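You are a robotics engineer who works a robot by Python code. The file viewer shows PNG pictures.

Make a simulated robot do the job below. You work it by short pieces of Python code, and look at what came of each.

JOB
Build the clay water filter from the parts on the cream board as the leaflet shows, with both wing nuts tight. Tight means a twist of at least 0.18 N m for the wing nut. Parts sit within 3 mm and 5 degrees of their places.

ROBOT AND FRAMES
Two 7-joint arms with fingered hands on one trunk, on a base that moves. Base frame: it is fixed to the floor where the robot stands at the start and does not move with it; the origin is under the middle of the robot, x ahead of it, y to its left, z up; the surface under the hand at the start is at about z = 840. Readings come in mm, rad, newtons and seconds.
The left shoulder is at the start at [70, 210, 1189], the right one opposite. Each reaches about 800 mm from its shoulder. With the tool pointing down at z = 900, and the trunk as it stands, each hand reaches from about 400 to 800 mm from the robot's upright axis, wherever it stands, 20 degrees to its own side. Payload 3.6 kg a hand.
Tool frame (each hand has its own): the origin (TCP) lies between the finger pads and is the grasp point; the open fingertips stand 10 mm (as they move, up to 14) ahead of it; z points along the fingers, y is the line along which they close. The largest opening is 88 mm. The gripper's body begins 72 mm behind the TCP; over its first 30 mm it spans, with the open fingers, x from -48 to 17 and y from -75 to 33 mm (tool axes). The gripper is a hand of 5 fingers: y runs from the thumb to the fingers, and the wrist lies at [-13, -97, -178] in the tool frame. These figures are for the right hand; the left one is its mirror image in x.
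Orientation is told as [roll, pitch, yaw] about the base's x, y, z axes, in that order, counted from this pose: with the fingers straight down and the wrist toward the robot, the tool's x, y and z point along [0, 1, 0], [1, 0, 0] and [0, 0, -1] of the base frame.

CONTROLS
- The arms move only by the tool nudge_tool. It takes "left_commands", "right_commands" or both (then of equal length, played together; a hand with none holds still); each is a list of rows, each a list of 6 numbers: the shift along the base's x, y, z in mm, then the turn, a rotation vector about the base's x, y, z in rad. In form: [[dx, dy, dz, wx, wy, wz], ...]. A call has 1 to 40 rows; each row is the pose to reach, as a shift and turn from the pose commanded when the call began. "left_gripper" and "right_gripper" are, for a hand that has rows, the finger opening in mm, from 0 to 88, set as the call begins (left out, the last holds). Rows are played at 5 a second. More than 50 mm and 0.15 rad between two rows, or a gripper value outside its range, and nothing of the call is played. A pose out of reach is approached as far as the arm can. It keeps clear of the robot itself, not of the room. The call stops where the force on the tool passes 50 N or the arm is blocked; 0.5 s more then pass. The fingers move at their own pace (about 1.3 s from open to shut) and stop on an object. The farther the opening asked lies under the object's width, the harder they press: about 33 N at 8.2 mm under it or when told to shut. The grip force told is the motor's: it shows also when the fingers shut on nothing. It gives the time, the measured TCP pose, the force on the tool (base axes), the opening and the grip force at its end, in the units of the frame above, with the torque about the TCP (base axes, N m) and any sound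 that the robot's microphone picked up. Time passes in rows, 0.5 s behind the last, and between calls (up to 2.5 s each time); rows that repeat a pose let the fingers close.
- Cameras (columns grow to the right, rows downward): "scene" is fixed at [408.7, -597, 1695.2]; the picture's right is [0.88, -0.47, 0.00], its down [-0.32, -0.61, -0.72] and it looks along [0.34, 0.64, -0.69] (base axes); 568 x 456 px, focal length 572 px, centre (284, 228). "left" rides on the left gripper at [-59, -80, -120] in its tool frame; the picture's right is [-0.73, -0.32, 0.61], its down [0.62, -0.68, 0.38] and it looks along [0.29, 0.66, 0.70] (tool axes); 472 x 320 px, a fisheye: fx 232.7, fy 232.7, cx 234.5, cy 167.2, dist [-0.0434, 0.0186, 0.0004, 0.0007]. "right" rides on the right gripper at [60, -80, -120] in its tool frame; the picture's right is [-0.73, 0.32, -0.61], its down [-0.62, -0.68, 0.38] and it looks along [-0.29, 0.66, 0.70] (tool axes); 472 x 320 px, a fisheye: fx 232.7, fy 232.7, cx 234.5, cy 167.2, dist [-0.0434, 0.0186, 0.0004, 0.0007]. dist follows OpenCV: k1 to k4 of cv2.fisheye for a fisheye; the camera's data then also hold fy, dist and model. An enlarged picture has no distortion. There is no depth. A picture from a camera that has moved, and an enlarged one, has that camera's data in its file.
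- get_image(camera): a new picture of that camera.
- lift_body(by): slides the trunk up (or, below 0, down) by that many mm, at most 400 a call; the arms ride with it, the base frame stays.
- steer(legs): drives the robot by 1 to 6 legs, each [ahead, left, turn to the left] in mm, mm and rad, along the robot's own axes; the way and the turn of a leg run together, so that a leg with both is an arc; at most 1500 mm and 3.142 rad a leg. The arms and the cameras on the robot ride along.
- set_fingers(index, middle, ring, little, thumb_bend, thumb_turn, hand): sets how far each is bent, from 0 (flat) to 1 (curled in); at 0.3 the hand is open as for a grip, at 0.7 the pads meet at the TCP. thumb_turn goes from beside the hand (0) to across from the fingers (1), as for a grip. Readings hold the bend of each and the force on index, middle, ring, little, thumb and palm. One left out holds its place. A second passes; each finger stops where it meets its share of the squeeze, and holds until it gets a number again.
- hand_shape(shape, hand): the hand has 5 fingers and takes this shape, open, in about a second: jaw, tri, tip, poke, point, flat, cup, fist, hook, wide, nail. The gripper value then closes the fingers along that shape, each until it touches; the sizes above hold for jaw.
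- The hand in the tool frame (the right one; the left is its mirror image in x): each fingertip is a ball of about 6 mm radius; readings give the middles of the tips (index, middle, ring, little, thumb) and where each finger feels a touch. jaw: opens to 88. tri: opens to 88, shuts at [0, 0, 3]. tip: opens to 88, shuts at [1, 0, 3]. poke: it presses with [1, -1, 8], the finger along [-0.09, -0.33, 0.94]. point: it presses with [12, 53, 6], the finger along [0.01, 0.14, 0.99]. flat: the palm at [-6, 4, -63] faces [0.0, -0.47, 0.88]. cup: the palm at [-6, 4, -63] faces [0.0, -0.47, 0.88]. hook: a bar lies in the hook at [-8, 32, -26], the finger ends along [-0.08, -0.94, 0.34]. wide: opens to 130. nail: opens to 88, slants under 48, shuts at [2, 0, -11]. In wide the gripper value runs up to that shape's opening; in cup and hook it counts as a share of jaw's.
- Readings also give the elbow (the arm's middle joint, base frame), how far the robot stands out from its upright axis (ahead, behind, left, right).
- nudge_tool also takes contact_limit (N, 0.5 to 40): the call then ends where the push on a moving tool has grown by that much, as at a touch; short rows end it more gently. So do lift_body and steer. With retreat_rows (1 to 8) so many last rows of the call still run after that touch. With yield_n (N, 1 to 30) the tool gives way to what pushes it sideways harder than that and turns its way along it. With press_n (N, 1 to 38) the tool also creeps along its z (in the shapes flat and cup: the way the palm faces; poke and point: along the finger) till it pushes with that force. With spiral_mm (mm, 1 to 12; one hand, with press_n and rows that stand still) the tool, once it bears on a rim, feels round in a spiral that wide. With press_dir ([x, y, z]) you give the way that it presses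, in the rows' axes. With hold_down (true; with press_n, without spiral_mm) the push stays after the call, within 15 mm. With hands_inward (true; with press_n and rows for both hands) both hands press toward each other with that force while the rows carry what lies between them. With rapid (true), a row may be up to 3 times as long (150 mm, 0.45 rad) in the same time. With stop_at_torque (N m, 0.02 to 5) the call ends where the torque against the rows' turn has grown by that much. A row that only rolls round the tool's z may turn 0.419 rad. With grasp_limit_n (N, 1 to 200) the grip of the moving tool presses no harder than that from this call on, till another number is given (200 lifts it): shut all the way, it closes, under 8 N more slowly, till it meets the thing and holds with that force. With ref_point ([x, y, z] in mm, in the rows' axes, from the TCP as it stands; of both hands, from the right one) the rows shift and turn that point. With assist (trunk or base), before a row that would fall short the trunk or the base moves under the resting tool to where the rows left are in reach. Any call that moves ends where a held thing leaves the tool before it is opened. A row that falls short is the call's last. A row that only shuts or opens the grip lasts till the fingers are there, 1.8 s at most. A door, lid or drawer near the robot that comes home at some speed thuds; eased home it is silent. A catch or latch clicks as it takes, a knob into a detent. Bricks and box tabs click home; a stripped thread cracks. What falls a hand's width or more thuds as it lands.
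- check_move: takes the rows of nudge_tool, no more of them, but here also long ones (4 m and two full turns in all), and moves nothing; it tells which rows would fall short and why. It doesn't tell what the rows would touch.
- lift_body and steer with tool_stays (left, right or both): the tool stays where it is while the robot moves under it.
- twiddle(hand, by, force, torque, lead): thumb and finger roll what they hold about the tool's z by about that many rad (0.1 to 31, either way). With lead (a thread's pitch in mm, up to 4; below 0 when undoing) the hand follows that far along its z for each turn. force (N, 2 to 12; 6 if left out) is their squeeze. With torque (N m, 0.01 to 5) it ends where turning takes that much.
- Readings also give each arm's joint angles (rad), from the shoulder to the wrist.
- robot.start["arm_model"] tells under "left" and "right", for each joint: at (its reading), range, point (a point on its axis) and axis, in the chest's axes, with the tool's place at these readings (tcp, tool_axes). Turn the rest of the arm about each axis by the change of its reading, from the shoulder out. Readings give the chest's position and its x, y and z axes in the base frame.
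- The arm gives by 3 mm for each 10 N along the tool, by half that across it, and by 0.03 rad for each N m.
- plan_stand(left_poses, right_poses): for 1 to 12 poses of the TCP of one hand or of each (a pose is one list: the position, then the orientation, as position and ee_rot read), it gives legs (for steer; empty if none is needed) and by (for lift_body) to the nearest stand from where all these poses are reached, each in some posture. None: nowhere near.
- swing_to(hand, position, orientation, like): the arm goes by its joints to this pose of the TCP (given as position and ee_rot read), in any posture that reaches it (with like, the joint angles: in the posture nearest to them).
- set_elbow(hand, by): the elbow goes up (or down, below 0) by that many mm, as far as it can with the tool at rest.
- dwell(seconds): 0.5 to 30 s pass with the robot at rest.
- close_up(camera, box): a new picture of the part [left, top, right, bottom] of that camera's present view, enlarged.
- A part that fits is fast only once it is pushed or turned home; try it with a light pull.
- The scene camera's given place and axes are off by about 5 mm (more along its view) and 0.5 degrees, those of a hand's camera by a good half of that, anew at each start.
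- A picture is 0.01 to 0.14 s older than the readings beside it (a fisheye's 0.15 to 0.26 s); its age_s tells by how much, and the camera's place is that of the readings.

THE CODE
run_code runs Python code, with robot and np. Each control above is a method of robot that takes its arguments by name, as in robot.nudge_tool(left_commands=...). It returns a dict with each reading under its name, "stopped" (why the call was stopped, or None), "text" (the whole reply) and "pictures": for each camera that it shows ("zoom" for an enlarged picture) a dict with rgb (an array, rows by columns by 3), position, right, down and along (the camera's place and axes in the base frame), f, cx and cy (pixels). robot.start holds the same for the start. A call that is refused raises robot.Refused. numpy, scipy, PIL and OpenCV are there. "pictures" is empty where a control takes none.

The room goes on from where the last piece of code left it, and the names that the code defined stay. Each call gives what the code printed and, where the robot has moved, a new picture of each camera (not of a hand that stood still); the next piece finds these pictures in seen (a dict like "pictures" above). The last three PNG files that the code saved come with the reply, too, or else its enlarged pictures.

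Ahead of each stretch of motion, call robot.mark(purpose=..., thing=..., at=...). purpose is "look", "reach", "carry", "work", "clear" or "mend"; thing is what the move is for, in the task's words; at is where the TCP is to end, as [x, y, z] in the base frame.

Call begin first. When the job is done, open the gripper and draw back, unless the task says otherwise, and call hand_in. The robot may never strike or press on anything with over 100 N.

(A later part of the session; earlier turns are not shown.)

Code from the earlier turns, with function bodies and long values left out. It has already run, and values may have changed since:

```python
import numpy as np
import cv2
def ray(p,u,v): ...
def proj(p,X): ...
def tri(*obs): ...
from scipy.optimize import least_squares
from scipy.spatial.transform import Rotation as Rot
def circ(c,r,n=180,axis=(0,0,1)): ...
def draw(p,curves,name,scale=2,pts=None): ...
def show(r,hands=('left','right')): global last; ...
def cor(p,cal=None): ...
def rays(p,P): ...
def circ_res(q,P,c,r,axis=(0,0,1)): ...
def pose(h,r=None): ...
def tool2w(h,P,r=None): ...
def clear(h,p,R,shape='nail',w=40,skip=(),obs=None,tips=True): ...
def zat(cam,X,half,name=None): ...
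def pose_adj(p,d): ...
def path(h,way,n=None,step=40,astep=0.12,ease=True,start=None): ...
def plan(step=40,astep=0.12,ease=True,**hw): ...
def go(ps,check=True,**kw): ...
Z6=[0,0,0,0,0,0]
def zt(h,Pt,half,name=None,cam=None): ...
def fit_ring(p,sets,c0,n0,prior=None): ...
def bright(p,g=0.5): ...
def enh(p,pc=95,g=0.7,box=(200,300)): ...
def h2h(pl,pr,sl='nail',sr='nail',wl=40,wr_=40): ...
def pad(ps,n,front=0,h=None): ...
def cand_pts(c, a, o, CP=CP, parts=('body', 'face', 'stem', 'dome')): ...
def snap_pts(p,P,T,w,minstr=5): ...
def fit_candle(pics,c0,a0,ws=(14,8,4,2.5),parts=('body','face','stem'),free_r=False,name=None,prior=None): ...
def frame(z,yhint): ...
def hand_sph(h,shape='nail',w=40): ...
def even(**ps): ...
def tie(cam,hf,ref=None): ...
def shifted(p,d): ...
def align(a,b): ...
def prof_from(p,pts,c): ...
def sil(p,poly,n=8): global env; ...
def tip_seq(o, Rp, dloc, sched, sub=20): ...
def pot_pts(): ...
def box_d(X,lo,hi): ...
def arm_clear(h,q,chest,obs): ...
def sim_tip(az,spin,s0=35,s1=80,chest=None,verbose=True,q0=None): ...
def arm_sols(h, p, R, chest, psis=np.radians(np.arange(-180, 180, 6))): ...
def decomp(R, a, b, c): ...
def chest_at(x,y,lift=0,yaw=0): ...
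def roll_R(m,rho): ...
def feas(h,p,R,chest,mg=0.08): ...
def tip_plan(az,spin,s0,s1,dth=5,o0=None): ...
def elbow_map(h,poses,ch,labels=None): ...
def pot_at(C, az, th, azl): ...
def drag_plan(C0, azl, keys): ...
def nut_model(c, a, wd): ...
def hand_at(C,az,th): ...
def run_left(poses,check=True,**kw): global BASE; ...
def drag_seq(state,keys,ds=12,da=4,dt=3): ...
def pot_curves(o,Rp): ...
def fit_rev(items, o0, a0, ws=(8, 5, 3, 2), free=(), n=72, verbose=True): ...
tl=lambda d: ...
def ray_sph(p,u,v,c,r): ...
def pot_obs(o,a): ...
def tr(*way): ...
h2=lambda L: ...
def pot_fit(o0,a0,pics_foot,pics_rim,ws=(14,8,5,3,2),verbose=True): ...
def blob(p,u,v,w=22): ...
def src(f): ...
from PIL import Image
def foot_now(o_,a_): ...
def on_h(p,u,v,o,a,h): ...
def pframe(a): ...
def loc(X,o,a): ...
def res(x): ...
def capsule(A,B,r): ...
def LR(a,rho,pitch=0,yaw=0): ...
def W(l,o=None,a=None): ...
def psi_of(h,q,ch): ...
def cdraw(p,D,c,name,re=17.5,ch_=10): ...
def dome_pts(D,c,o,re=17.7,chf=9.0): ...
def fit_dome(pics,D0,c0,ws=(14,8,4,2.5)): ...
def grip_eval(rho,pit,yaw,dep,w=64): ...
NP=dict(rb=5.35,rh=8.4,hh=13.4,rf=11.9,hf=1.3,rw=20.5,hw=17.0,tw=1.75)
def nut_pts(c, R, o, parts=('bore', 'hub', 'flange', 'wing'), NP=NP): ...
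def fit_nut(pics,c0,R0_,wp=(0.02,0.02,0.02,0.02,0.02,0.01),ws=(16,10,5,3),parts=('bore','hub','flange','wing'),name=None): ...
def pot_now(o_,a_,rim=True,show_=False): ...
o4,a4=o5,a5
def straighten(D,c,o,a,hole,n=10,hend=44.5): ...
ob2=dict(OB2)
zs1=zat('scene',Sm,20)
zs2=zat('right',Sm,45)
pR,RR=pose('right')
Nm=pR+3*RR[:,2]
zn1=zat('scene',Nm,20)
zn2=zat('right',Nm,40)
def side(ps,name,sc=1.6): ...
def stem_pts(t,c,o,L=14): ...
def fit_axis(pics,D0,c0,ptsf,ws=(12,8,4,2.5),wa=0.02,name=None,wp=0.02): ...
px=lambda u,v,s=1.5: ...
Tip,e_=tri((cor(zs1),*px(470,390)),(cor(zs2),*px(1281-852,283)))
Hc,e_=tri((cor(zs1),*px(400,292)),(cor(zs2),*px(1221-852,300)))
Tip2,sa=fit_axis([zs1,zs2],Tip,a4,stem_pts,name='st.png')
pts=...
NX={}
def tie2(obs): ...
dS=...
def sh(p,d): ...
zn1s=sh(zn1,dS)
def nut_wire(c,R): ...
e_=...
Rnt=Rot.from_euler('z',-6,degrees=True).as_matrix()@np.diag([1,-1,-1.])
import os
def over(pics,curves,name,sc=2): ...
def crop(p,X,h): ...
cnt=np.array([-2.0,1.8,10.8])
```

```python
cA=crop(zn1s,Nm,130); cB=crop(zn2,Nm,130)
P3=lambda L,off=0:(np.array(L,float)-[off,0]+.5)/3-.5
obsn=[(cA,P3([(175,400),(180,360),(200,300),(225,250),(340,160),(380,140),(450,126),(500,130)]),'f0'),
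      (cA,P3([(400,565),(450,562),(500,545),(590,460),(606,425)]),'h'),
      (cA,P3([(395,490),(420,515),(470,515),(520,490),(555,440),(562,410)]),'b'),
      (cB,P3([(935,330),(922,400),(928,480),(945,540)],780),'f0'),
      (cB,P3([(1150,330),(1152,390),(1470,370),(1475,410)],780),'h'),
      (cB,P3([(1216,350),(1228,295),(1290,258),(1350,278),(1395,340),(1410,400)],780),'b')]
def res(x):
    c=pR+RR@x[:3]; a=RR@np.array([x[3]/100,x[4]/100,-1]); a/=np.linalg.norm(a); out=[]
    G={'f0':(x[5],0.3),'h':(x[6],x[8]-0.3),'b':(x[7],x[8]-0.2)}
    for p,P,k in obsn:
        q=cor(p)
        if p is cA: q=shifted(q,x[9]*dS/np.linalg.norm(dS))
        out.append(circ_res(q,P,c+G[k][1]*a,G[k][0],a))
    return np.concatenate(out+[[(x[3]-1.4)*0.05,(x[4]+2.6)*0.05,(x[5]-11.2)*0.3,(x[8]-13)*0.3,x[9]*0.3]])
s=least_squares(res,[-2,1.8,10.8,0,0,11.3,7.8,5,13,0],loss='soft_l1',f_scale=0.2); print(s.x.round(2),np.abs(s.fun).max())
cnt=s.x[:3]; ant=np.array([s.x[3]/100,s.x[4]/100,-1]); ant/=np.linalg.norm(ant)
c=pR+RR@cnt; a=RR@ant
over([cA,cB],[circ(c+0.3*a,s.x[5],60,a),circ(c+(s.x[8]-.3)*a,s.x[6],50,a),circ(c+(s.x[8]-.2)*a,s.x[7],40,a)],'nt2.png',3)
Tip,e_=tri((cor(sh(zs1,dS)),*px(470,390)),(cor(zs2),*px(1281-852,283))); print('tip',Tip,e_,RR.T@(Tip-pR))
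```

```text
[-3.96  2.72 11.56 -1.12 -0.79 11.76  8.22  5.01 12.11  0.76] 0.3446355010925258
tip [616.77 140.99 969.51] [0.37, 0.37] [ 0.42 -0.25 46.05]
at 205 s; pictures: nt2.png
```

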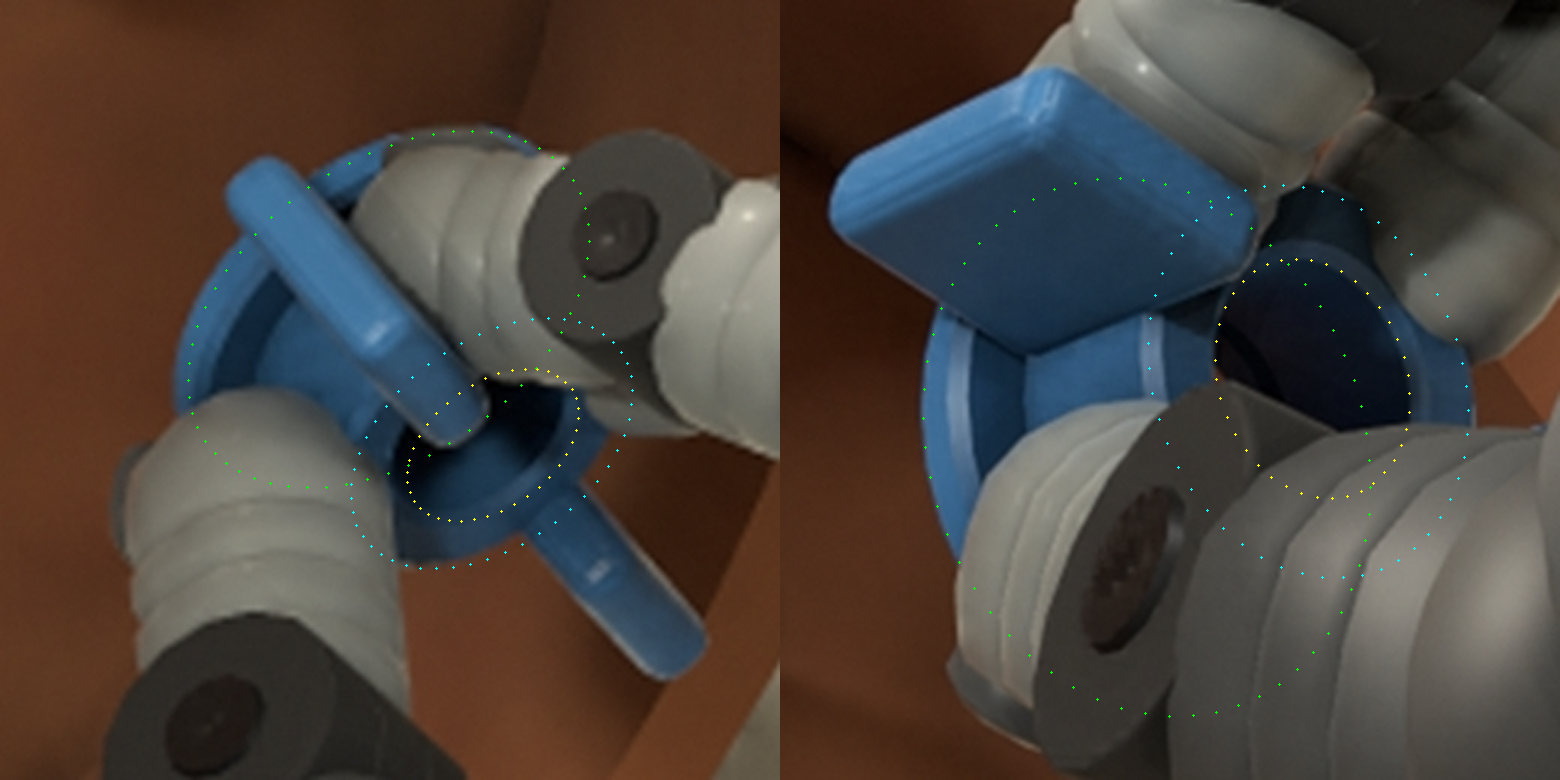

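```python
dS2=dS+s.x[9]*dS/np.linalg.norm(dS)
Tip,e_=tri((cor(sh(zs1,dS2)),*px(470,390)),(cor(zs2),*px(1281-852,283))); print('tip',Tip,e_,RR.T@(Tip-pR))
NP.update(rf=11.8,rh=8.2,rb=5.0,hh=12.1)
axs=(sa+a4)/np.linalg.norm(sa+a4)
Rs0=roll_R(axs,112); pL,RL=pose('left')
tgt=Tip-1.0*axs-4*axs-Rs0@cnt
PR=path('right',[(tgt-10*axs,Rs0),(tgt,Rs0)],n=6,step=10)
PL=[(pL-1.0*axs*min(1,(i+1)/3),RL) for i in range(len(PR))]
print(clear('right',tgt+5*axs,Rs0,'tri',10,obs=ob2))
robot.mark(purpose='carry',thing='wing nut onto the far candle stem',at=[float(v) for v in tgt.round()])
r=go({'left':PL,'right':PR}); print(tgt,r['right_fingertips'])
pR,RR=pose('right'); Nm=pR+9*RR[:,2]
zn1=zat('scene',Nm,20); zn2=zat('right',Nm,40); cA=crop(sh(zn1,dS2),Nm,130); cB=crop(zn2,Nm,130)
c=pR+RR@cnt; a=RR@ant; T_=Tip-1.0*axs
over([cA,cB],[circ(c+0.3*a,11.8,60,a),circ(c+11.8*a,8.2,50,a),circ(c+11.9*a,5,40,a),np.r_[circ(T_,4.3,20,axs),circ(T_+8*axs,4.8,20,axs),circ(T_+16.7*axs,6,20,axs)]],'nt2.png',3)
```

```text
tip [617.04 140.69 969.48] [0.74, 0.74] [ 0.32 -0.03 45.73]
{'lower': (209.7, 48), 'lid': (38.8, 2), 'tap': (291.7, 48), 'bars': (41.8, 11), 'back': (183.4, 52), 'board': (14.1, 2), 'pot': (15.3, 44)}
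t 206.2 stopped: None
left pos [606.4, 246.4, 969.6] rot [-1.166, 0.776, 0.399] F [-0.8, 0.9, -0.2] M [-0.11, -0.02, -0.09] w 43.9 gf 13.9
   q [1.653, 0.82, -2.426, 1.99, 2.801, 0.291, 0.799] ff [5.4, 6.4, 0.1, 0.1, 13.5, 0.0]
right pos [614.8, 125.0, 973.1] rot [1.579, -0.384, 0.114] F [0.3, -0.7, 0.3] M [0.0, -0.02, -0.01] w 9.1 gf 13.5
   q [0.604, 0.653, -1.295, 1.337, 0.422, 0.794, 1.677] ff [3.4, 9.7, 0.1, 0.0, 11.5, 0.0]
TEXT: left joints allow a turn about the tool's z of: [2.443, -0.175] | right joints allow a turn about the tool's z of: [1.396, -0.524]
[614.99 123.75 971.97] [[7.2, 5.4, 1.9], [-7.6, 10.4, 3.2], [-22.5, -5.1, -55.0], [-31.0, -4.5, -58.9], [1.7, -10.6, 1.9]]
at 206 s; pictures: scene, right, nt2.png
```

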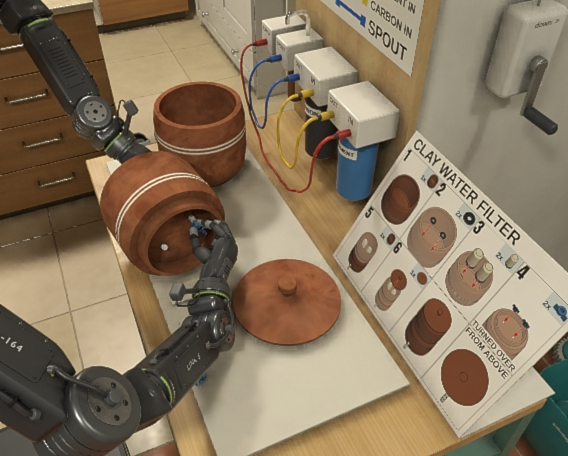

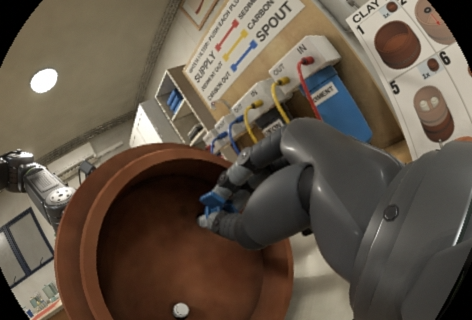

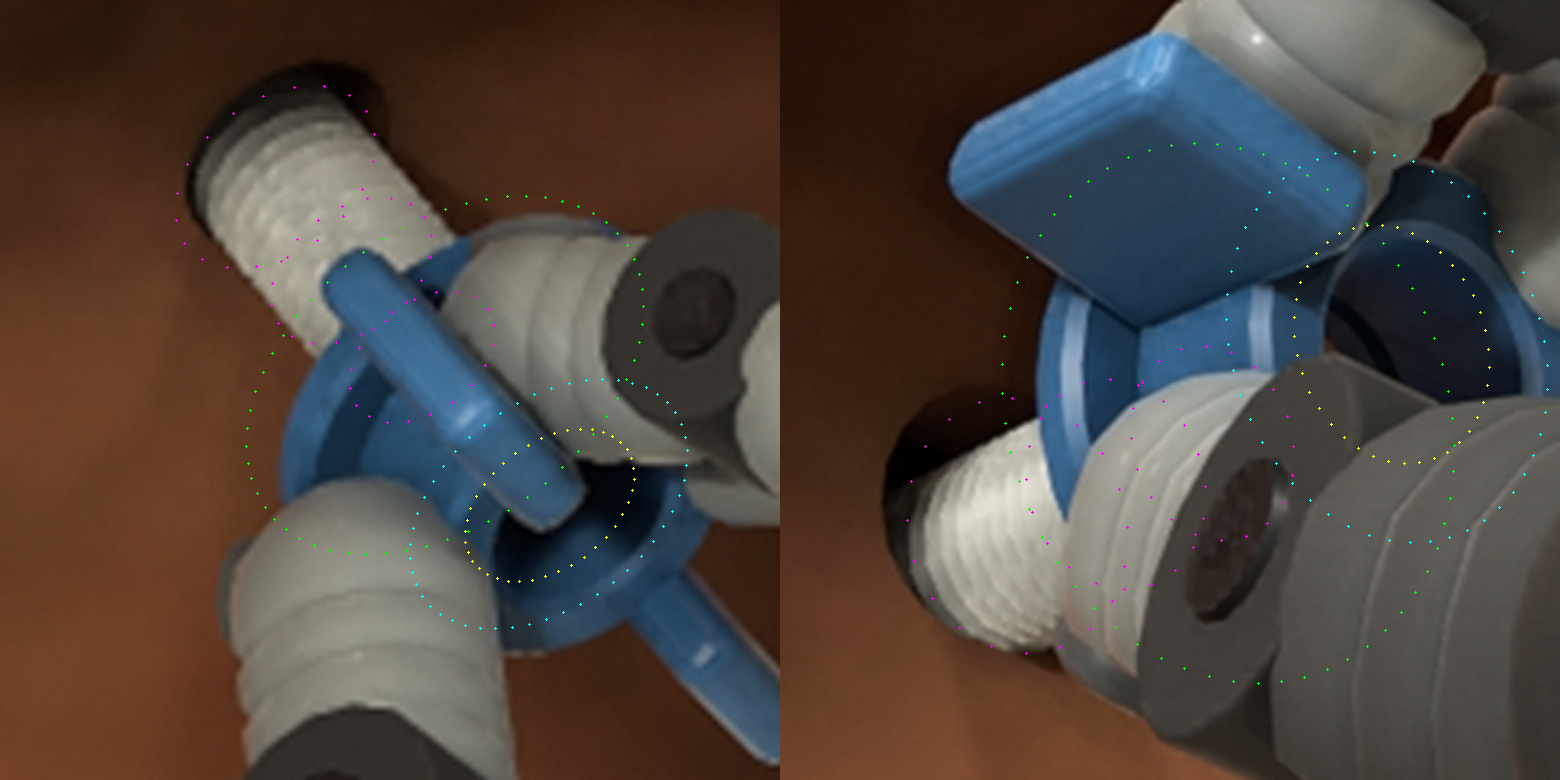

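```python
def line_res(q,P,c,a,r):
    o,d=rays(q,P); n=np.cross(d,a); n/=np.linalg.norm(n,axis=1)[:,None]; return np.abs(n@(c-q['position']))-r
def fit_both(obsn,obss,cA,c0,a0,H0,s0):
    e1,e2=pframe(s0)
    def un(x):
        a=a0+x[3]/100*e1+x[4]/100*e2; b=s0+x[9]/100*e1+x[10]/100*e2
        return x[:3],a/np.linalg.norm(a),x[6:9],b/np.linalg.norm(b)
    def res(x):
        c,a,H,b=un(x); out=[]; G={'f0':(11.8,0.3),'h':(8.2,11.8),'b':(5.0,11.9)}
        for p,P,k in obsn+obss:
            q=cor(p)
            if p is cA: q=shifted(q,x[5]*dS/np.linalg.norm(dS))
            if k in G: out.append(circ_res(q,P,c+G[k][1]*a,G[k][0],a))
            elif k=='s': out.append(line_res(q,P,H,b,4.85))
            elif k=='hole': out.append(circ_res(q,P,H+x[11]*e1+x[12]*e2,6.2,a4))
        return np.concatenate(out+[x[3:5]*0.08,x[9:11]*0.08,[x[5]*0.05],x[11:13]*0.1])
    s=least_squares(res,np.r_[c0,0,0,0,H0,0,0,0,0],loss='soft_l1',f_scale=0.2); print(s.x.round(2),np.abs(s.fun).max().round(2))
    return (*un(s.x),s.x[5])
obsn=[(cA,P3([(281,490),(283,440),(305,380),(330,345),(420,262),(465,236)]),'f0'),
      (cA,P3([(505,648),(550,652),(600,635),(690,555),(708,525)]),'h'),
      (cA,P3([(495,560),(520,598),(570,600),(620,570),(655,520),(662,485)]),'b'),
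      (cB,P3([(1050,295),(1037,370),(1042,450),(1060,510)],780),'f0'),
      (cB,P3([(1262,295),(1264,355)],780),'h'),
      (cB,P3([(1326,325),(1340,268),(1400,233),(1460,252),(1505,315),(1522,375)],780),'b')]
obss=[(cA,P3([(208,228),(250,280),(315,355),(345,105),(400,170),(448,232)]),'s'),
      (cA,P3([(188,190),(205,125),(260,78),(320,62),(370,78),(388,120)]),'hole'),
      (cB,P3([(945,462),(1000,437),(1036,420),(1020,650),(1056,640)],780),'s'),
      (cB,P3([(884,500),(900,440),(940,398),(980,385),(900,570),(940,620)],780),'hole')]
c_,a_,H_,b_,k_=fit_both(obsn,obss,cA,c,a,Tip+16.7*axs,axs)
T_=H_-17*b_; print('nut',c_,a_.round(3),'tip',T_,b_.round(3),'rel',loc(T_,c_,b_))
cA2=shifted(cA,k_*dS/np.linalg.norm(dS))
over([cA2,cB],[circ(c_+0.3*a_,11.8,60,a_),circ(c_+11.8*a_,8.2,50,a_),circ(c_+11.9*a_,5,40,a_),np.r_[circ(T_,4.3,20,b_),circ(T_+8*b_,4.85,30,b_),circ(H_,4.85,30,b_)]],'nt2.png',3)
print(np.array(zn2['position']),tool2w('right',[60,-80,-120]))
```

```text
[617.95 136.19 969.44   0.31   0.23  -0.81 615.31 157.4  968.81  -0.34   0.11   0.08   1.55] 0.43
nut [617.95 136.19 969.44] [ 0.12 -0.99 -0.02] tip [617.35 140.52 968.63] [-0.12  0.99  0.01] rel [-0.08 -0.86  4.36]
[535.3  -6.5 995.6] [[532.85  -5.66 997.85]]
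at 206 s; pictures: nt2.png
```

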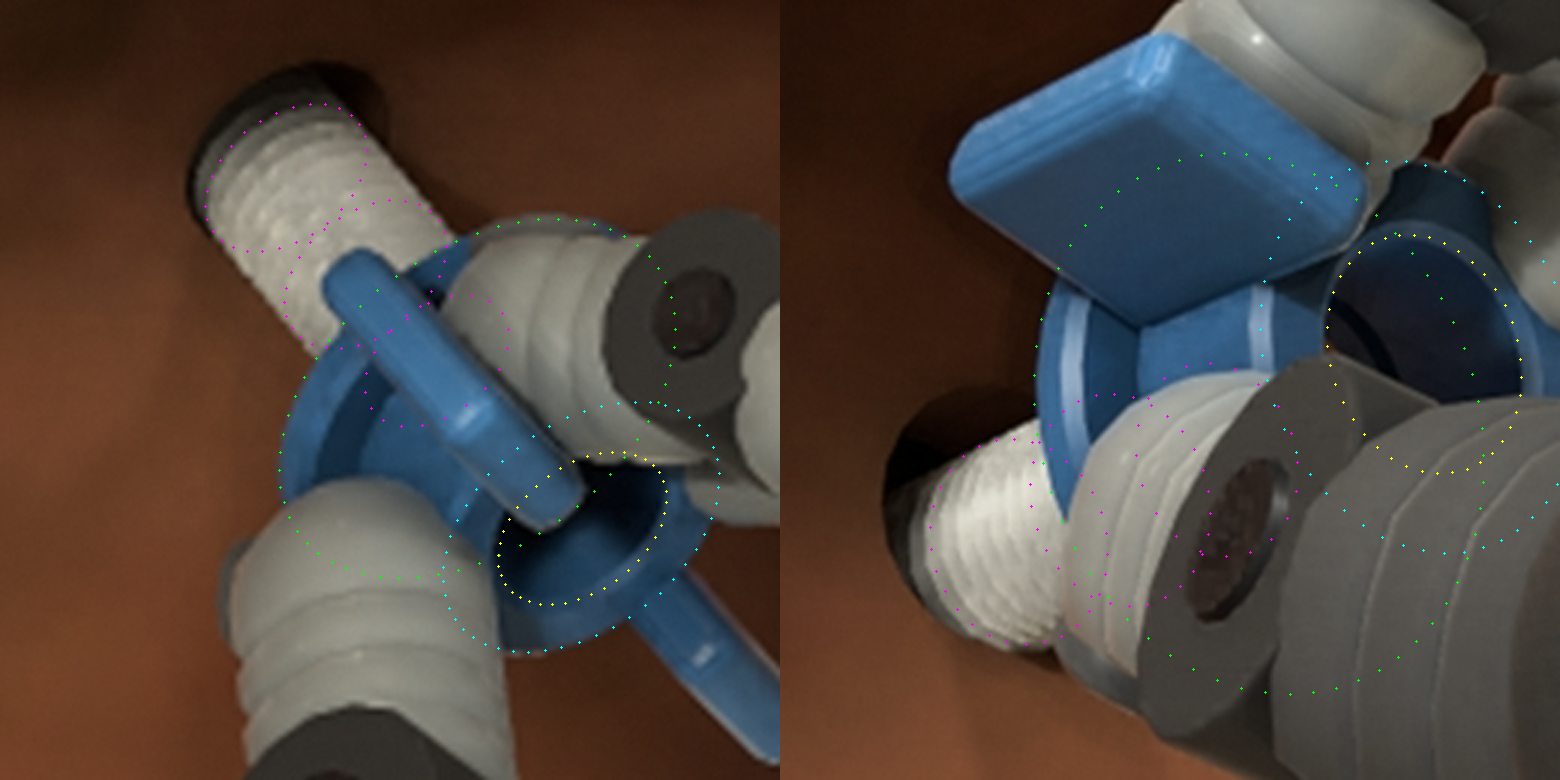

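```python
axs=b_.copy(); e1,e2=pframe(axs)
robot.mark(purpose='carry',thing='wing nut onto the far candle stem',at=[float(v) for v in (pR+7*axs).round()])
rows=[[*map(float,-0.86*e2-0.1*e1+s_*axs),0,0,0] for s_ in (1.5,3,4,5,6,7,8,9)]
pR0,RR0=pose('right'); pL0,RL0=pose('left')
r=robot.nudge_tool(right_commands=rows,contact_limit=2.5); show(r)
r=robot.dwell(seconds=0.5); last=r; print(r['left_mean force'],r['right_mean force'],loc(pose('right')[0],pR0,axs),loc(pose('left')[0],pL0,axs),r['right_fingertips'])
def look(name='nt2.png',h=130,sc=3,curves=()):
    global cA,cB
    pR,RR=pose('right'); X=H_-12*axs
    cA=crop(sh(zat('scene',X,20),dS),X,h); cB=crop(zat('right',X,40),X,h); over([cA,cB],curves,name,sc)
look(h=150,sc=2.5)
```

```text
t 208.2 stopped: None
left pos [606.4, 246.4, 969.6] rot [-1.166, 0.776, 0.401] F [-1.4, 2.3, -0.2] M [-0.08, -0.04, -0.11] w 44.2 gf 14.4
   q [1.653, 0.82, -2.428, 1.99, 2.803, 0.291, 0.799] ff [5.3, 6.7, 0.0, 0.0, 13.4, 0.1]
right pos [614.9, 132.2, 972.5] rot [1.579, -0.384, 0.114] F [0.2, -0.7, 0.1] M [0.01, 0.01, -0.02] w 9.8 gf 9.4
   q [0.597, 0.641, -1.29, 1.346, 0.424, 0.777, 1.663] ff [1.7, 8.1, 0.0, 0.0, 8.2, 0.0]
TEXT: right joints allow a turn about the tool's z of: [1.396, -0.698]
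[-1.42, 1.92, 0.31] [-0.23, -0.24, 0.02] [ 0.79 -0.98  7.35] [ 0.1   0.1  -0.01] [[7.0, 5.8, 2.5], [-8.6, 11.4, 2.6], [-22.5, -5.1, -55.0], [-31.0, -4.5, -58.9], [-0.5, -10.6, 1.8]]
at 209 s; pictures: scene, right, nt2.png
```

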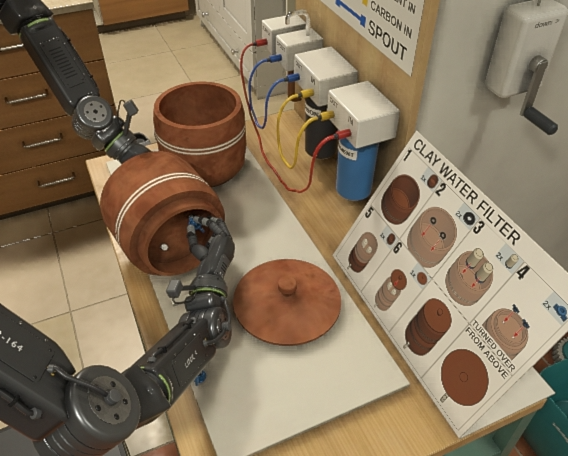

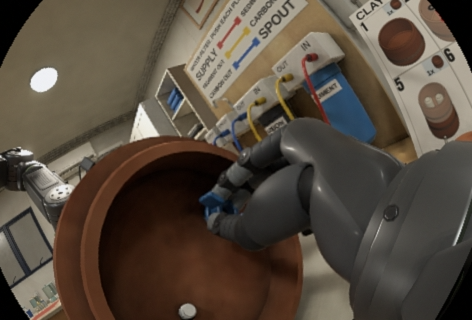

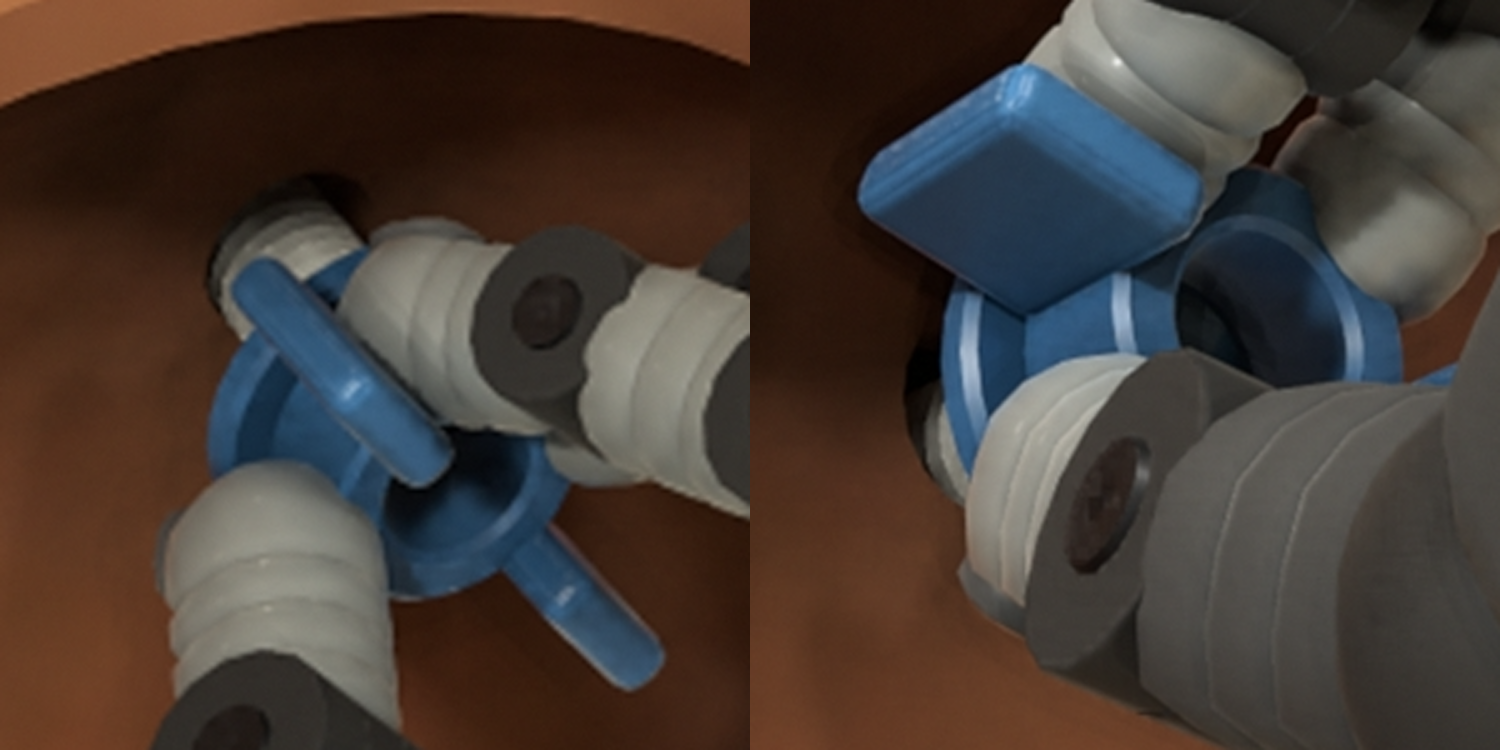

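```python
rows=[[*map(float,s_*axs),0,0,0] for s_ in (0.7,1.4,2.1,2.8,3.5)]
r=robot.nudge_tool(right_commands=rows,contact_limit=2.0); show(r)
r=robot.dwell(seconds=0.5); last=r; print(r['left_mean force'],r['right_mean force'],loc(pose('right')[0],pR0,axs),loc(pose('left')[0],pL0,axs),r['right_fingertips'],r['right_finger forces'])
look(h=150,sc=2.5)
```

```text
t 210.5 stopped: stopped in row 5 (right hand): the force on the tool changed by as much as was asked; the commanded pose now lies on the row's line, as far along as the tool got
left pos [606.4, 246.4, 969.5] rot [-1.166, 0.777, 0.4] F [-0.9, 1.8, 0.1] M [-0.03, 0.0, -0.08] w 42.8 gf 13.5
   q [1.655, 0.819, -2.429, 1.99, 2.805, 0.293, 0.799] ff [6.2, 7.1, 0.0, 0.0, 14.0, 0.0]
right pos [613.4, 135.3, 972.1] rot [1.58, -0.384, 0.115] F [-0.1, 0.3, 1.7] M [0.03, -0.01, 0.01] w 10.2 gf 14.1
   q [0.597, 0.635, -1.29, 1.344, 0.422, 0.773, 1.662] ff [3.9, 11.9, 0.1, 0.0, 12.0, 0.0]
TEXT: right joints allow a turn about the tool's z of: [1.396, -0.698] | stopped in row 5 (right hand): the force on the tool changed by as much as was asked; the commanded pose now lies on the row's line, as far along as the tool got
[-0.97, 1.43, 0.2] [0.31, 0.06, 0.11] [ 0.03 -1.11 10.26] [ 0.01 -0.    0.1 ] [[6.0, 5.4, 1.7], [-5.5, 11.9, 3.0], [-22.5, -5.1, -55.0], [-31.0, -4.5, -58.9], [-0.5, -10.6, 1.8]] [4.0, 12.0, 0.0, 0.0, 12.0, 0.1]
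at 211 s; pictures: scene, nt2.png
```

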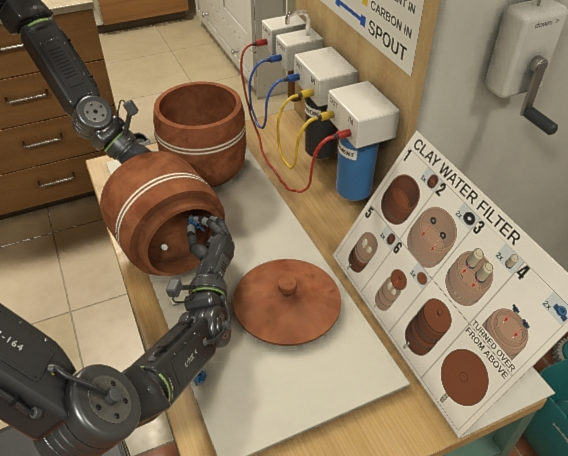

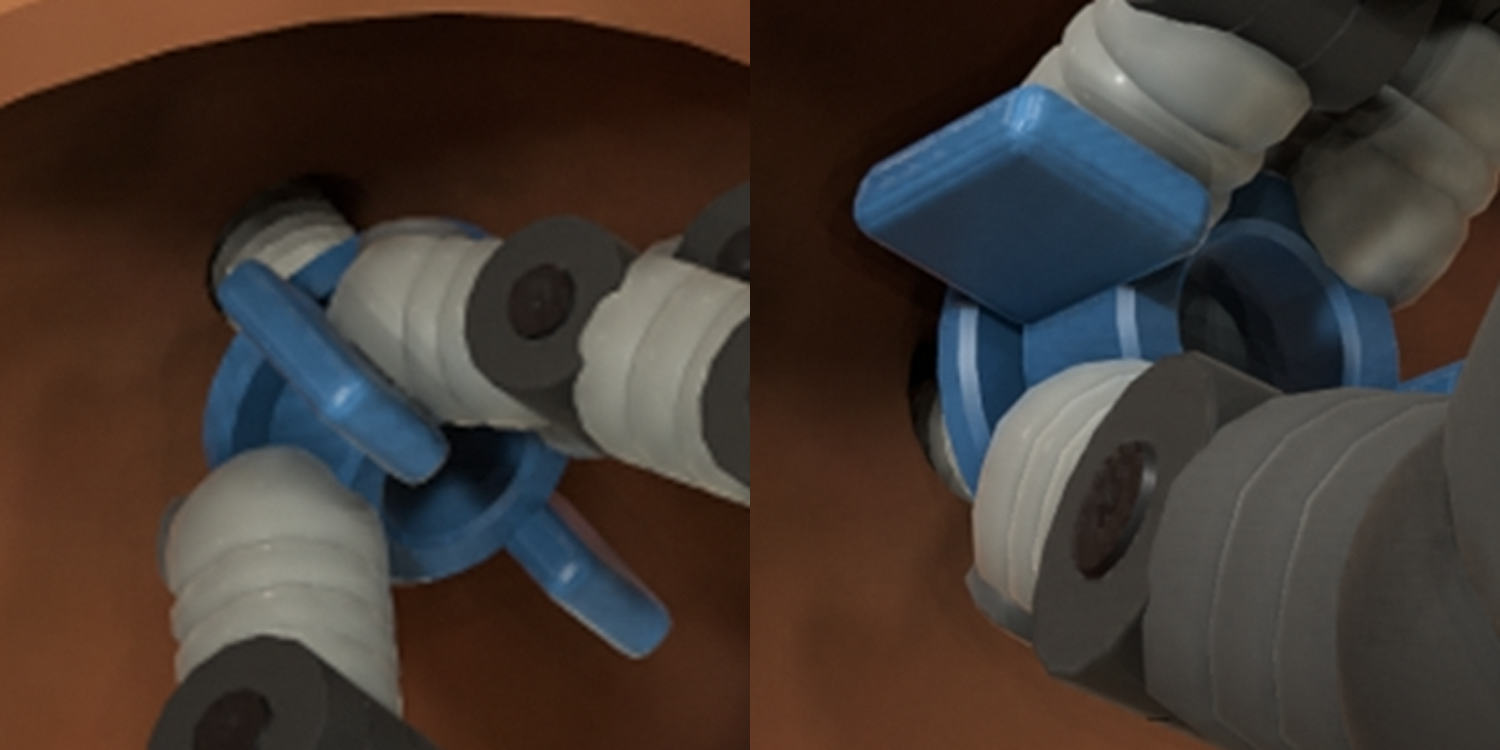

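```python
robot.mark(purpose='work',thing='wing nut on the far candle',at=[613,138,972])
r=robot.nudge_tool(right_commands=[Z6]*3,press_n=2.5,press_dir=[float(v) for v in axs]); show(r)
print(r['left_mean force'],r['right_mean force'],loc(pose('right')[0],pR0,axs),loc(pose('left')[0],pL0,axs),r['right_fingertips'],r['right_finger forces'])
look(h=150,sc=2.5)
```

```text
t 212.0 stopped: None
left pos [606.4, 246.3, 969.6] rot [-1.169, 0.777, 0.4] F [-0.9, 0.1, 1.0] M [-0.07, -0.01, -0.09] w 43.0 gf 14.5
   q [1.655, 0.819, -2.428, 1.99, 2.803, 0.291, 0.799] ff [5.5, 7.2, 0.0, 0.2, 13.8, 0.1]
right pos [614.0, 137.9, 972.3] rot [1.58, -0.387, 0.113] F [-1.8, 0.0, 1.7] M [-0.01, 0.0, 0.02] w 10.2 gf 13.5
   q [0.595, 0.63, -1.288, 1.346, 0.424, 0.768, 1.656] ff [4.1, 12.0, 0.0, 0.1, 12.2, 0.1]
TEXT: right joints allow a turn about the tool's z of: [1.396, -0.698]
[-1.22, 1.98, 0.58] [0.04, -0.8, 0.93] [ 0.75 -0.94 12.89] [-0.01  0.   -0.1 ] [[6.0, 5.4, 1.7], [-5.5, 11.9, 3.0], [-22.5, -5.1, -55.0], [-31.0, -4.5, -58.9], [-0.5, -10.6, 1.8]] [4.1, 12.0, 0.0, 0.1, 12.2, 0.1]
at 212 s; pictures: scene, nt2.png
```

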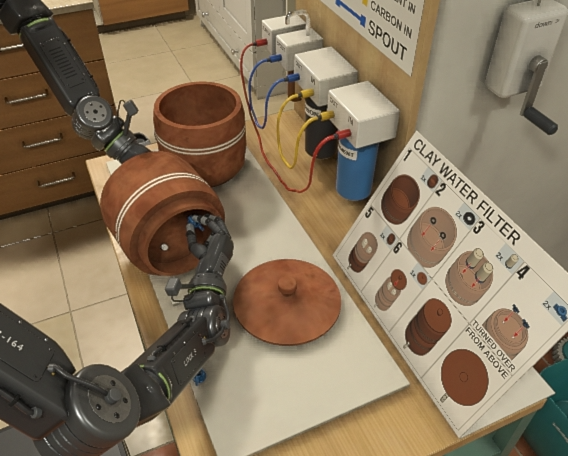

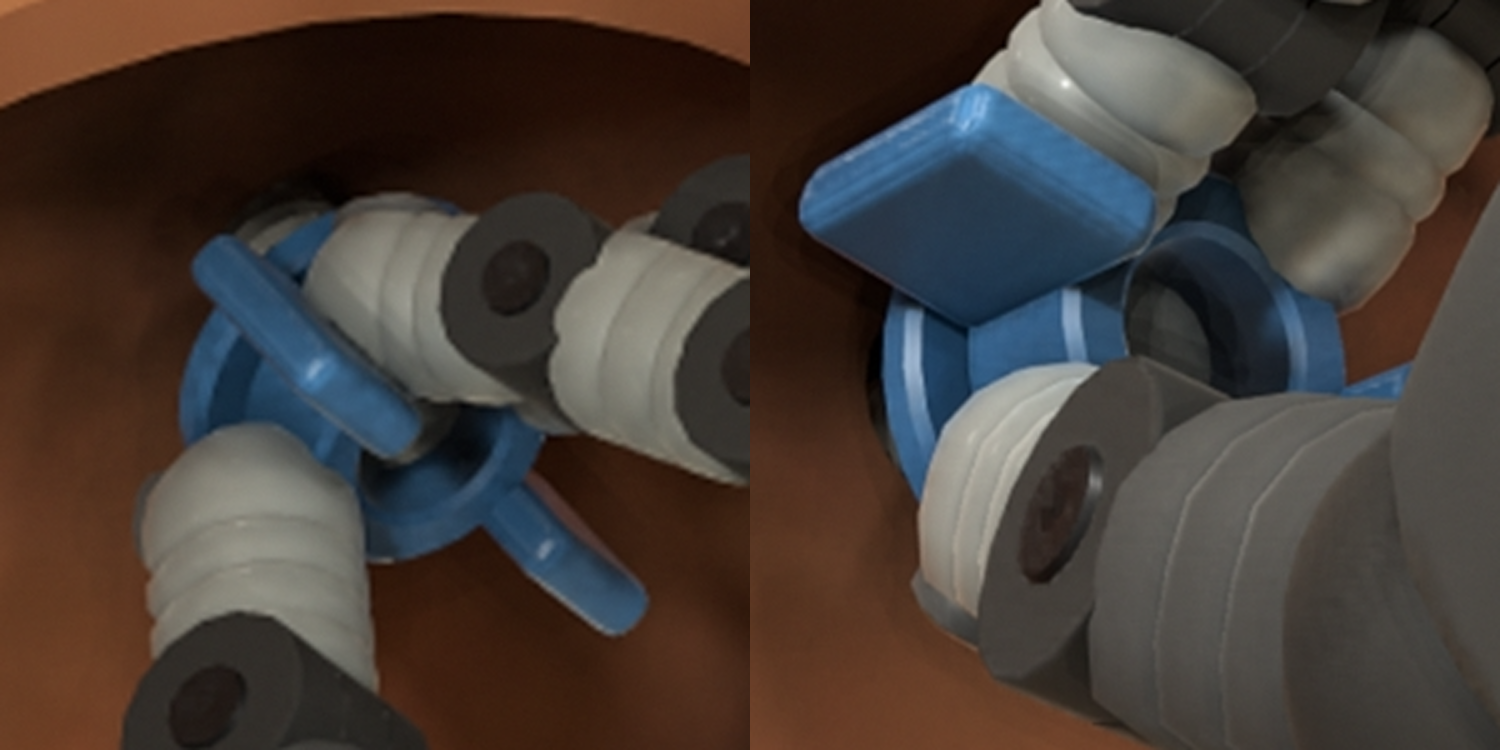

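```python
r=robot.nudge_tool(right_commands=[Z6]*5,press_n=2.5,press_dir=[float(v) for v in axs]); show(r)
print(r['left_mean force'],r['right_mean force'],loc(pose('right')[0],pR0,axs),loc(pose('left')[0],pL0,axs),r['right_fingertips'],r['right_finger forces'])
look(h=150,sc=2.5)
```

```text
t 213.2 stopped: None
left pos [606.2, 246.4, 969.7] rot [-1.167, 0.776, 0.4] F [-1.2, 1.9, 0.4] M [-0.09, -0.01, -0.03] w 42.9 gf 13.4
   q [1.655, 0.82, -2.429, 1.99, 2.803, 0.291, 0.799] ff [5.4, 7.2, 0.1, 0.0, 14.2, 0.0]
right pos [613.2, 138.8, 971.4] rot [1.58, -0.387, 0.112] F [1.0, -3.2, 3.8] M [0.03, -0.04, -0.09] w 10.8 gf 14.2
   q [0.592, 0.627, -1.286, 1.347, 0.426, 0.763, 1.651] ff [6.0, 16.2, 0.1, 0.0, 11.6, 0.0]
TEXT: right joints allow a turn about the tool's z of: [1.396, -0.698]
[-1.49, 1.68, 0.78] [0.5, -0.8, 2.07] [ 0.07 -1.85 13.87] [-0.2   0.1   0.03] [[7.1, 6.1, 2.2], [-5.5, 11.9, 3.0], [-22.5, -5.1, -55.0], [-31.0, -4.5, -58.9], [-0.1, -9.7, 0.9]] [6.0, 16.2, 0.1, 0.0, 11.6, 0.0]
at 213 s; pictures: scene, nt2.png
```

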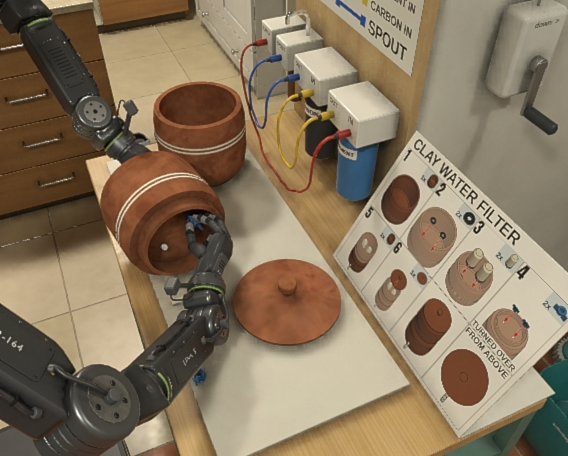

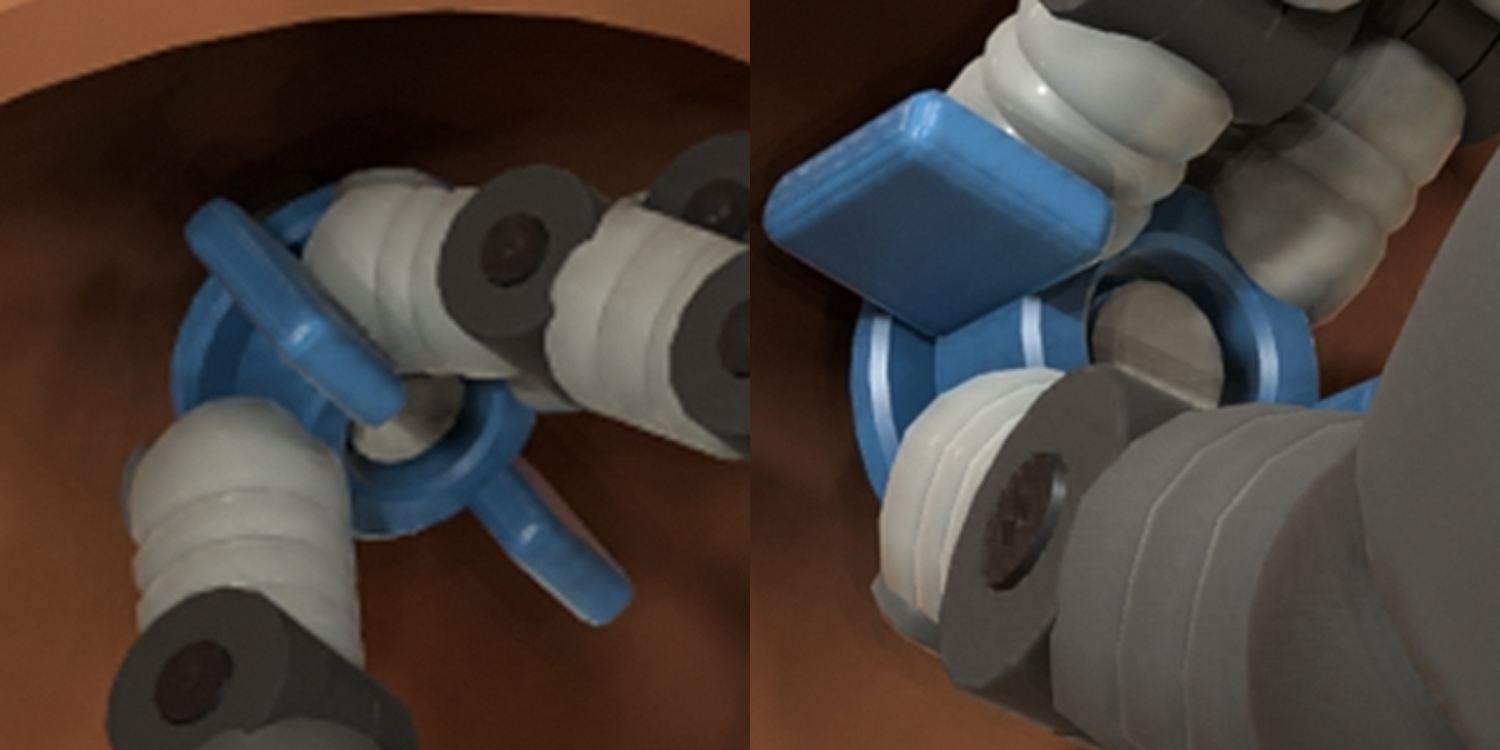

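```python
r=robot.dwell(seconds=0.5); last=r; print(r['left_mean force'],r['right_mean force'],r['right_moment'],r['left_moment'],r['right_finger forces'])
print(r['text'])
zs=zat('scene',H_-25*axs,38); zr_=zat('right',H_-25*axs,75); side([zs,zr_],'st.png',1.5)
pR,RR=pose('right'); print(clear('right',pR,RR,'tri',10,obs={'pot':pot_obs(o4-2*a4+[0,0,2],a4)},tips=False))
```

```text
[-1.51, 2.9, 1.33] [0.67, -2.63, 3.12] [-0.02, -0.01, -0.06] [-0.05, -0.02, -0.08] [6.2, 16.3, 0.0, 0.0, 11.5, 0.0]
time: 213.7
left_position: [606.2, 246.8, 969.7]
left_ee_rot: [-1.167, 0.776, 0.4]
left_contact_force: [-1.1, 2.9, 1.7]
left_mean force: [-1.51, 2.9, 1.33]
left_moment: [-0.05, -0.02, -0.08]
left_gripper_width: 42.9
left_grasp_force: 13.7
left_shape: tri
left_bend: [0.51, 0.5, 1.0, 1.0, 0.53, 1.0]
left_finger forces: [5.3, 7.1, 0.1, 0.1, 14.2, 0.0]
left_fingertips: [[-8.5, 26.0, 3.4], [7.7, 28.2, 3.4], [21.3, -4.3, -54.6], [31.4, -4.5, -58.1], [0.4, -32.3, 1.9]]
left_touch: [[-6.8, 22.3, 2.8], [7.9, 23.7, 3.4], -, -, [-0.4, -28.2, 3.1]]
left_joint angles: [1.655, 0.82, -2.429, 1.99, 2.803, 0.291, 0.799]
left_elbow: [428.2, 579.7, 1285.8]
right_position: [613.3, 139.2, 971.4]
right_ee_rot: [1.58, -0.387, 0.112]
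right_contact_force: [0.0, -1.8, 3.2]
right_mean force: [0.67, -2.63, 3.12]
right_moment: [-0.02, -0.01, -0.06]
right_gripper_width: 10.8
right_grasp_force: 13.6
right_shape: tri
right_bend: [0.7, 0.65, 1.0, 1.0, 0.64, 1.0]
right_finger forces: [6.2, 16.3, 0.0, 0.0, 11.5, 0.0]
right_fingertips: [[7.1, 6.1, 2.2], [-5.5, 11.9, 3.0], [-22.5, -5.1, -55.0], [-31.0, -4.5, -58.9], [-0.1, -9.7, 0.9]]
right_touch: [[3.8, 5.3, 1.9], [-5.7, 10.5, 5.0], -, -, [-0.9, -7.1, 0.9]]
right_joint angles: [0.592, 0.625, -1.286, 1.346, 0.426, 0.763, 1.651]
right_elbow: [353.4, -204.8, 1072.5]
trunk travel left (down, up): [-823.0, 117.0]
robot x, y, heading: [129.3, 158.6, -0.004]
stands out: [534.0, 267.0, 500.0, 441.0]
chest position: [132.3, 160.2, 1287.3]
chest axes: [[1.0, -0.003, -0.002], [0.003, 1.0, -0.0003], [0.002, 0.0003, 1.0]]
{'pot': (11.7, 42)}
at 214 s; pictures: scene, st.png
```

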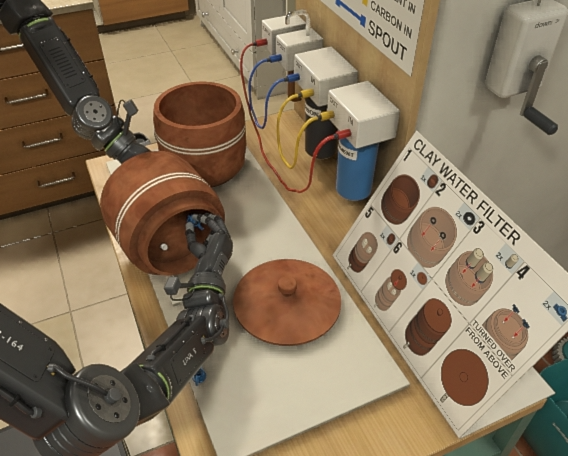

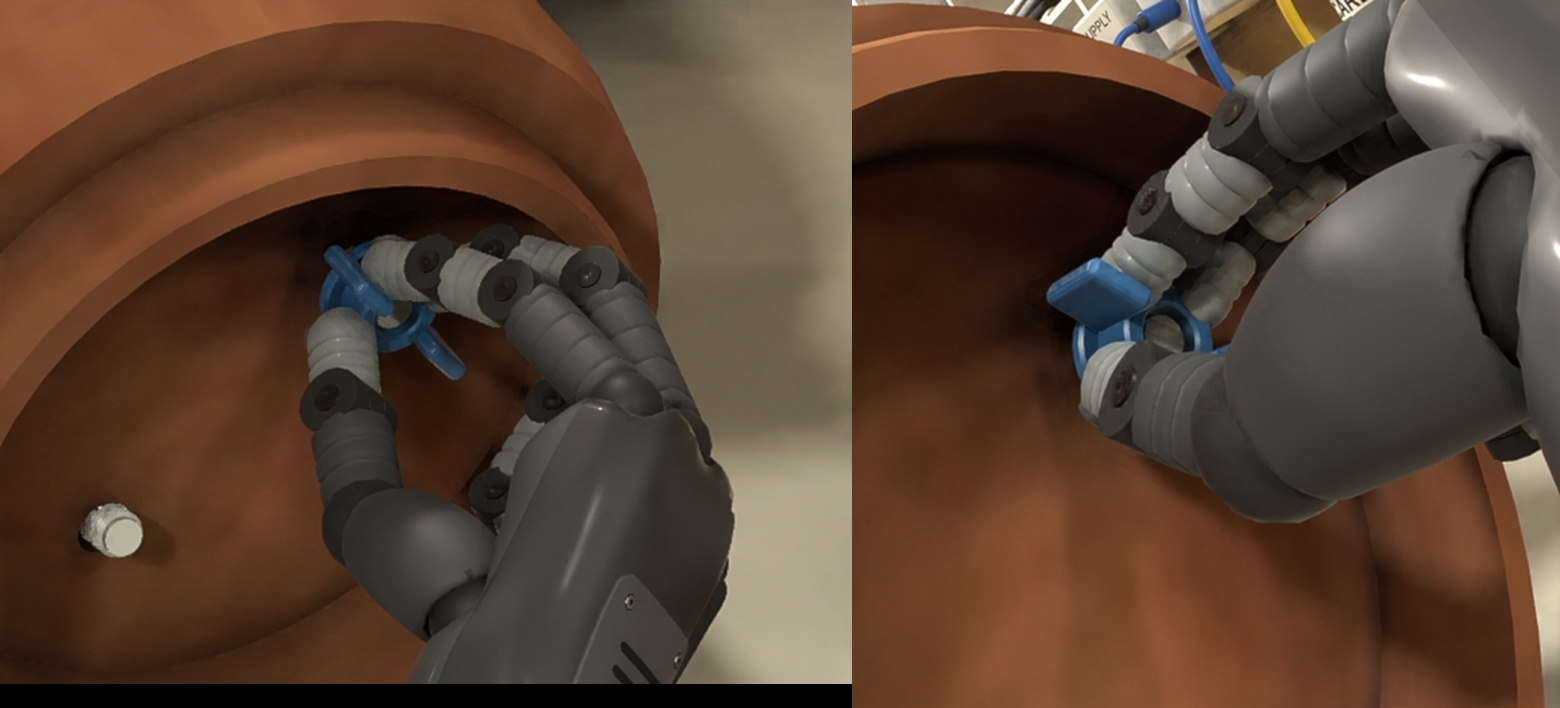

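```python
def roll_rows(h,ax,Pt,ang,n,shift=(0,0,0),lead=0):
    p,R=pose(h); C=R@np.array(Pt); out=[]
    for i in range(1,n+1):
        t=i/n; w=ax*ang*t; d=C-Rot.from_rotvec(w).apply(C)+np.array(shift)*min(1,2*t)+ax*lead*ang*t/(2*np.pi)
        out.append([*map(float,d),*map(float,w)])
    return out
rows=roll_rows('right',axs,[-2.7,0.8,0],1.32,10,shift=[0,0,0.9])
print(robot.check_move(right_commands=rows)['text'].split('\n')[0])
r=robot.nudge_tool(right_commands=rows,press_n=2.5,press_dir=[float(v) for v in axs]); show(r)
print(loc(pose('right')[0],pR0,axs),loc(pose('left')[0],pL0,axs),r['right_fingertips'],r['right_touch'])
look(h=150,sc=2.5)
```

```text
every row is in reach
t 216.4 stopped: None
left pos [605.7, 246.2, 968.9] rot [-1.167, 0.776, 0.4] F [-0.5, 3.3, 0.6] M [-0.08, 0.03, -0.07] w 42.6 gf 13.9
   q [1.656, 0.822, -2.429, 1.991, 2.803, 0.293, 0.799] ff [5.9, 7.3, 0.0, 0.0, 13.5, 0.0]
right pos [617.2, 140.2, 972.1] rot [1.58, 0.934, 0.128] F [3.5, -1.3, -0.4] M [-0.02, -0.03, -0.02] w 8.8 gf 13.8
   q [1.445, 0.686, -2.224, 1.682, 0.75, 0.248, 2.899] ff [6.8, 11.8, 0.1, 0.0, 10.8, 0.0]
TEXT: right joints allow a turn about the tool's z of: [0.175, -1.92]
[ 4.21 -1.16 14.79] [-0.72 -0.7  -0.12] [[6.8, 5.2, 2.6], [-5.5, 11.9, 3.0], [-22.5, -5.1, -55.0], [-31.0, -4.5, -58.9], [1.2, -10.8, 2.0]] [[5.7, 5.0, 3.5], [-4.7, 8.8, 3.5], None, None, [-0.1, -7.1, 2.0]]
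at 216 s; pictures: scene, right, nt2.png
```

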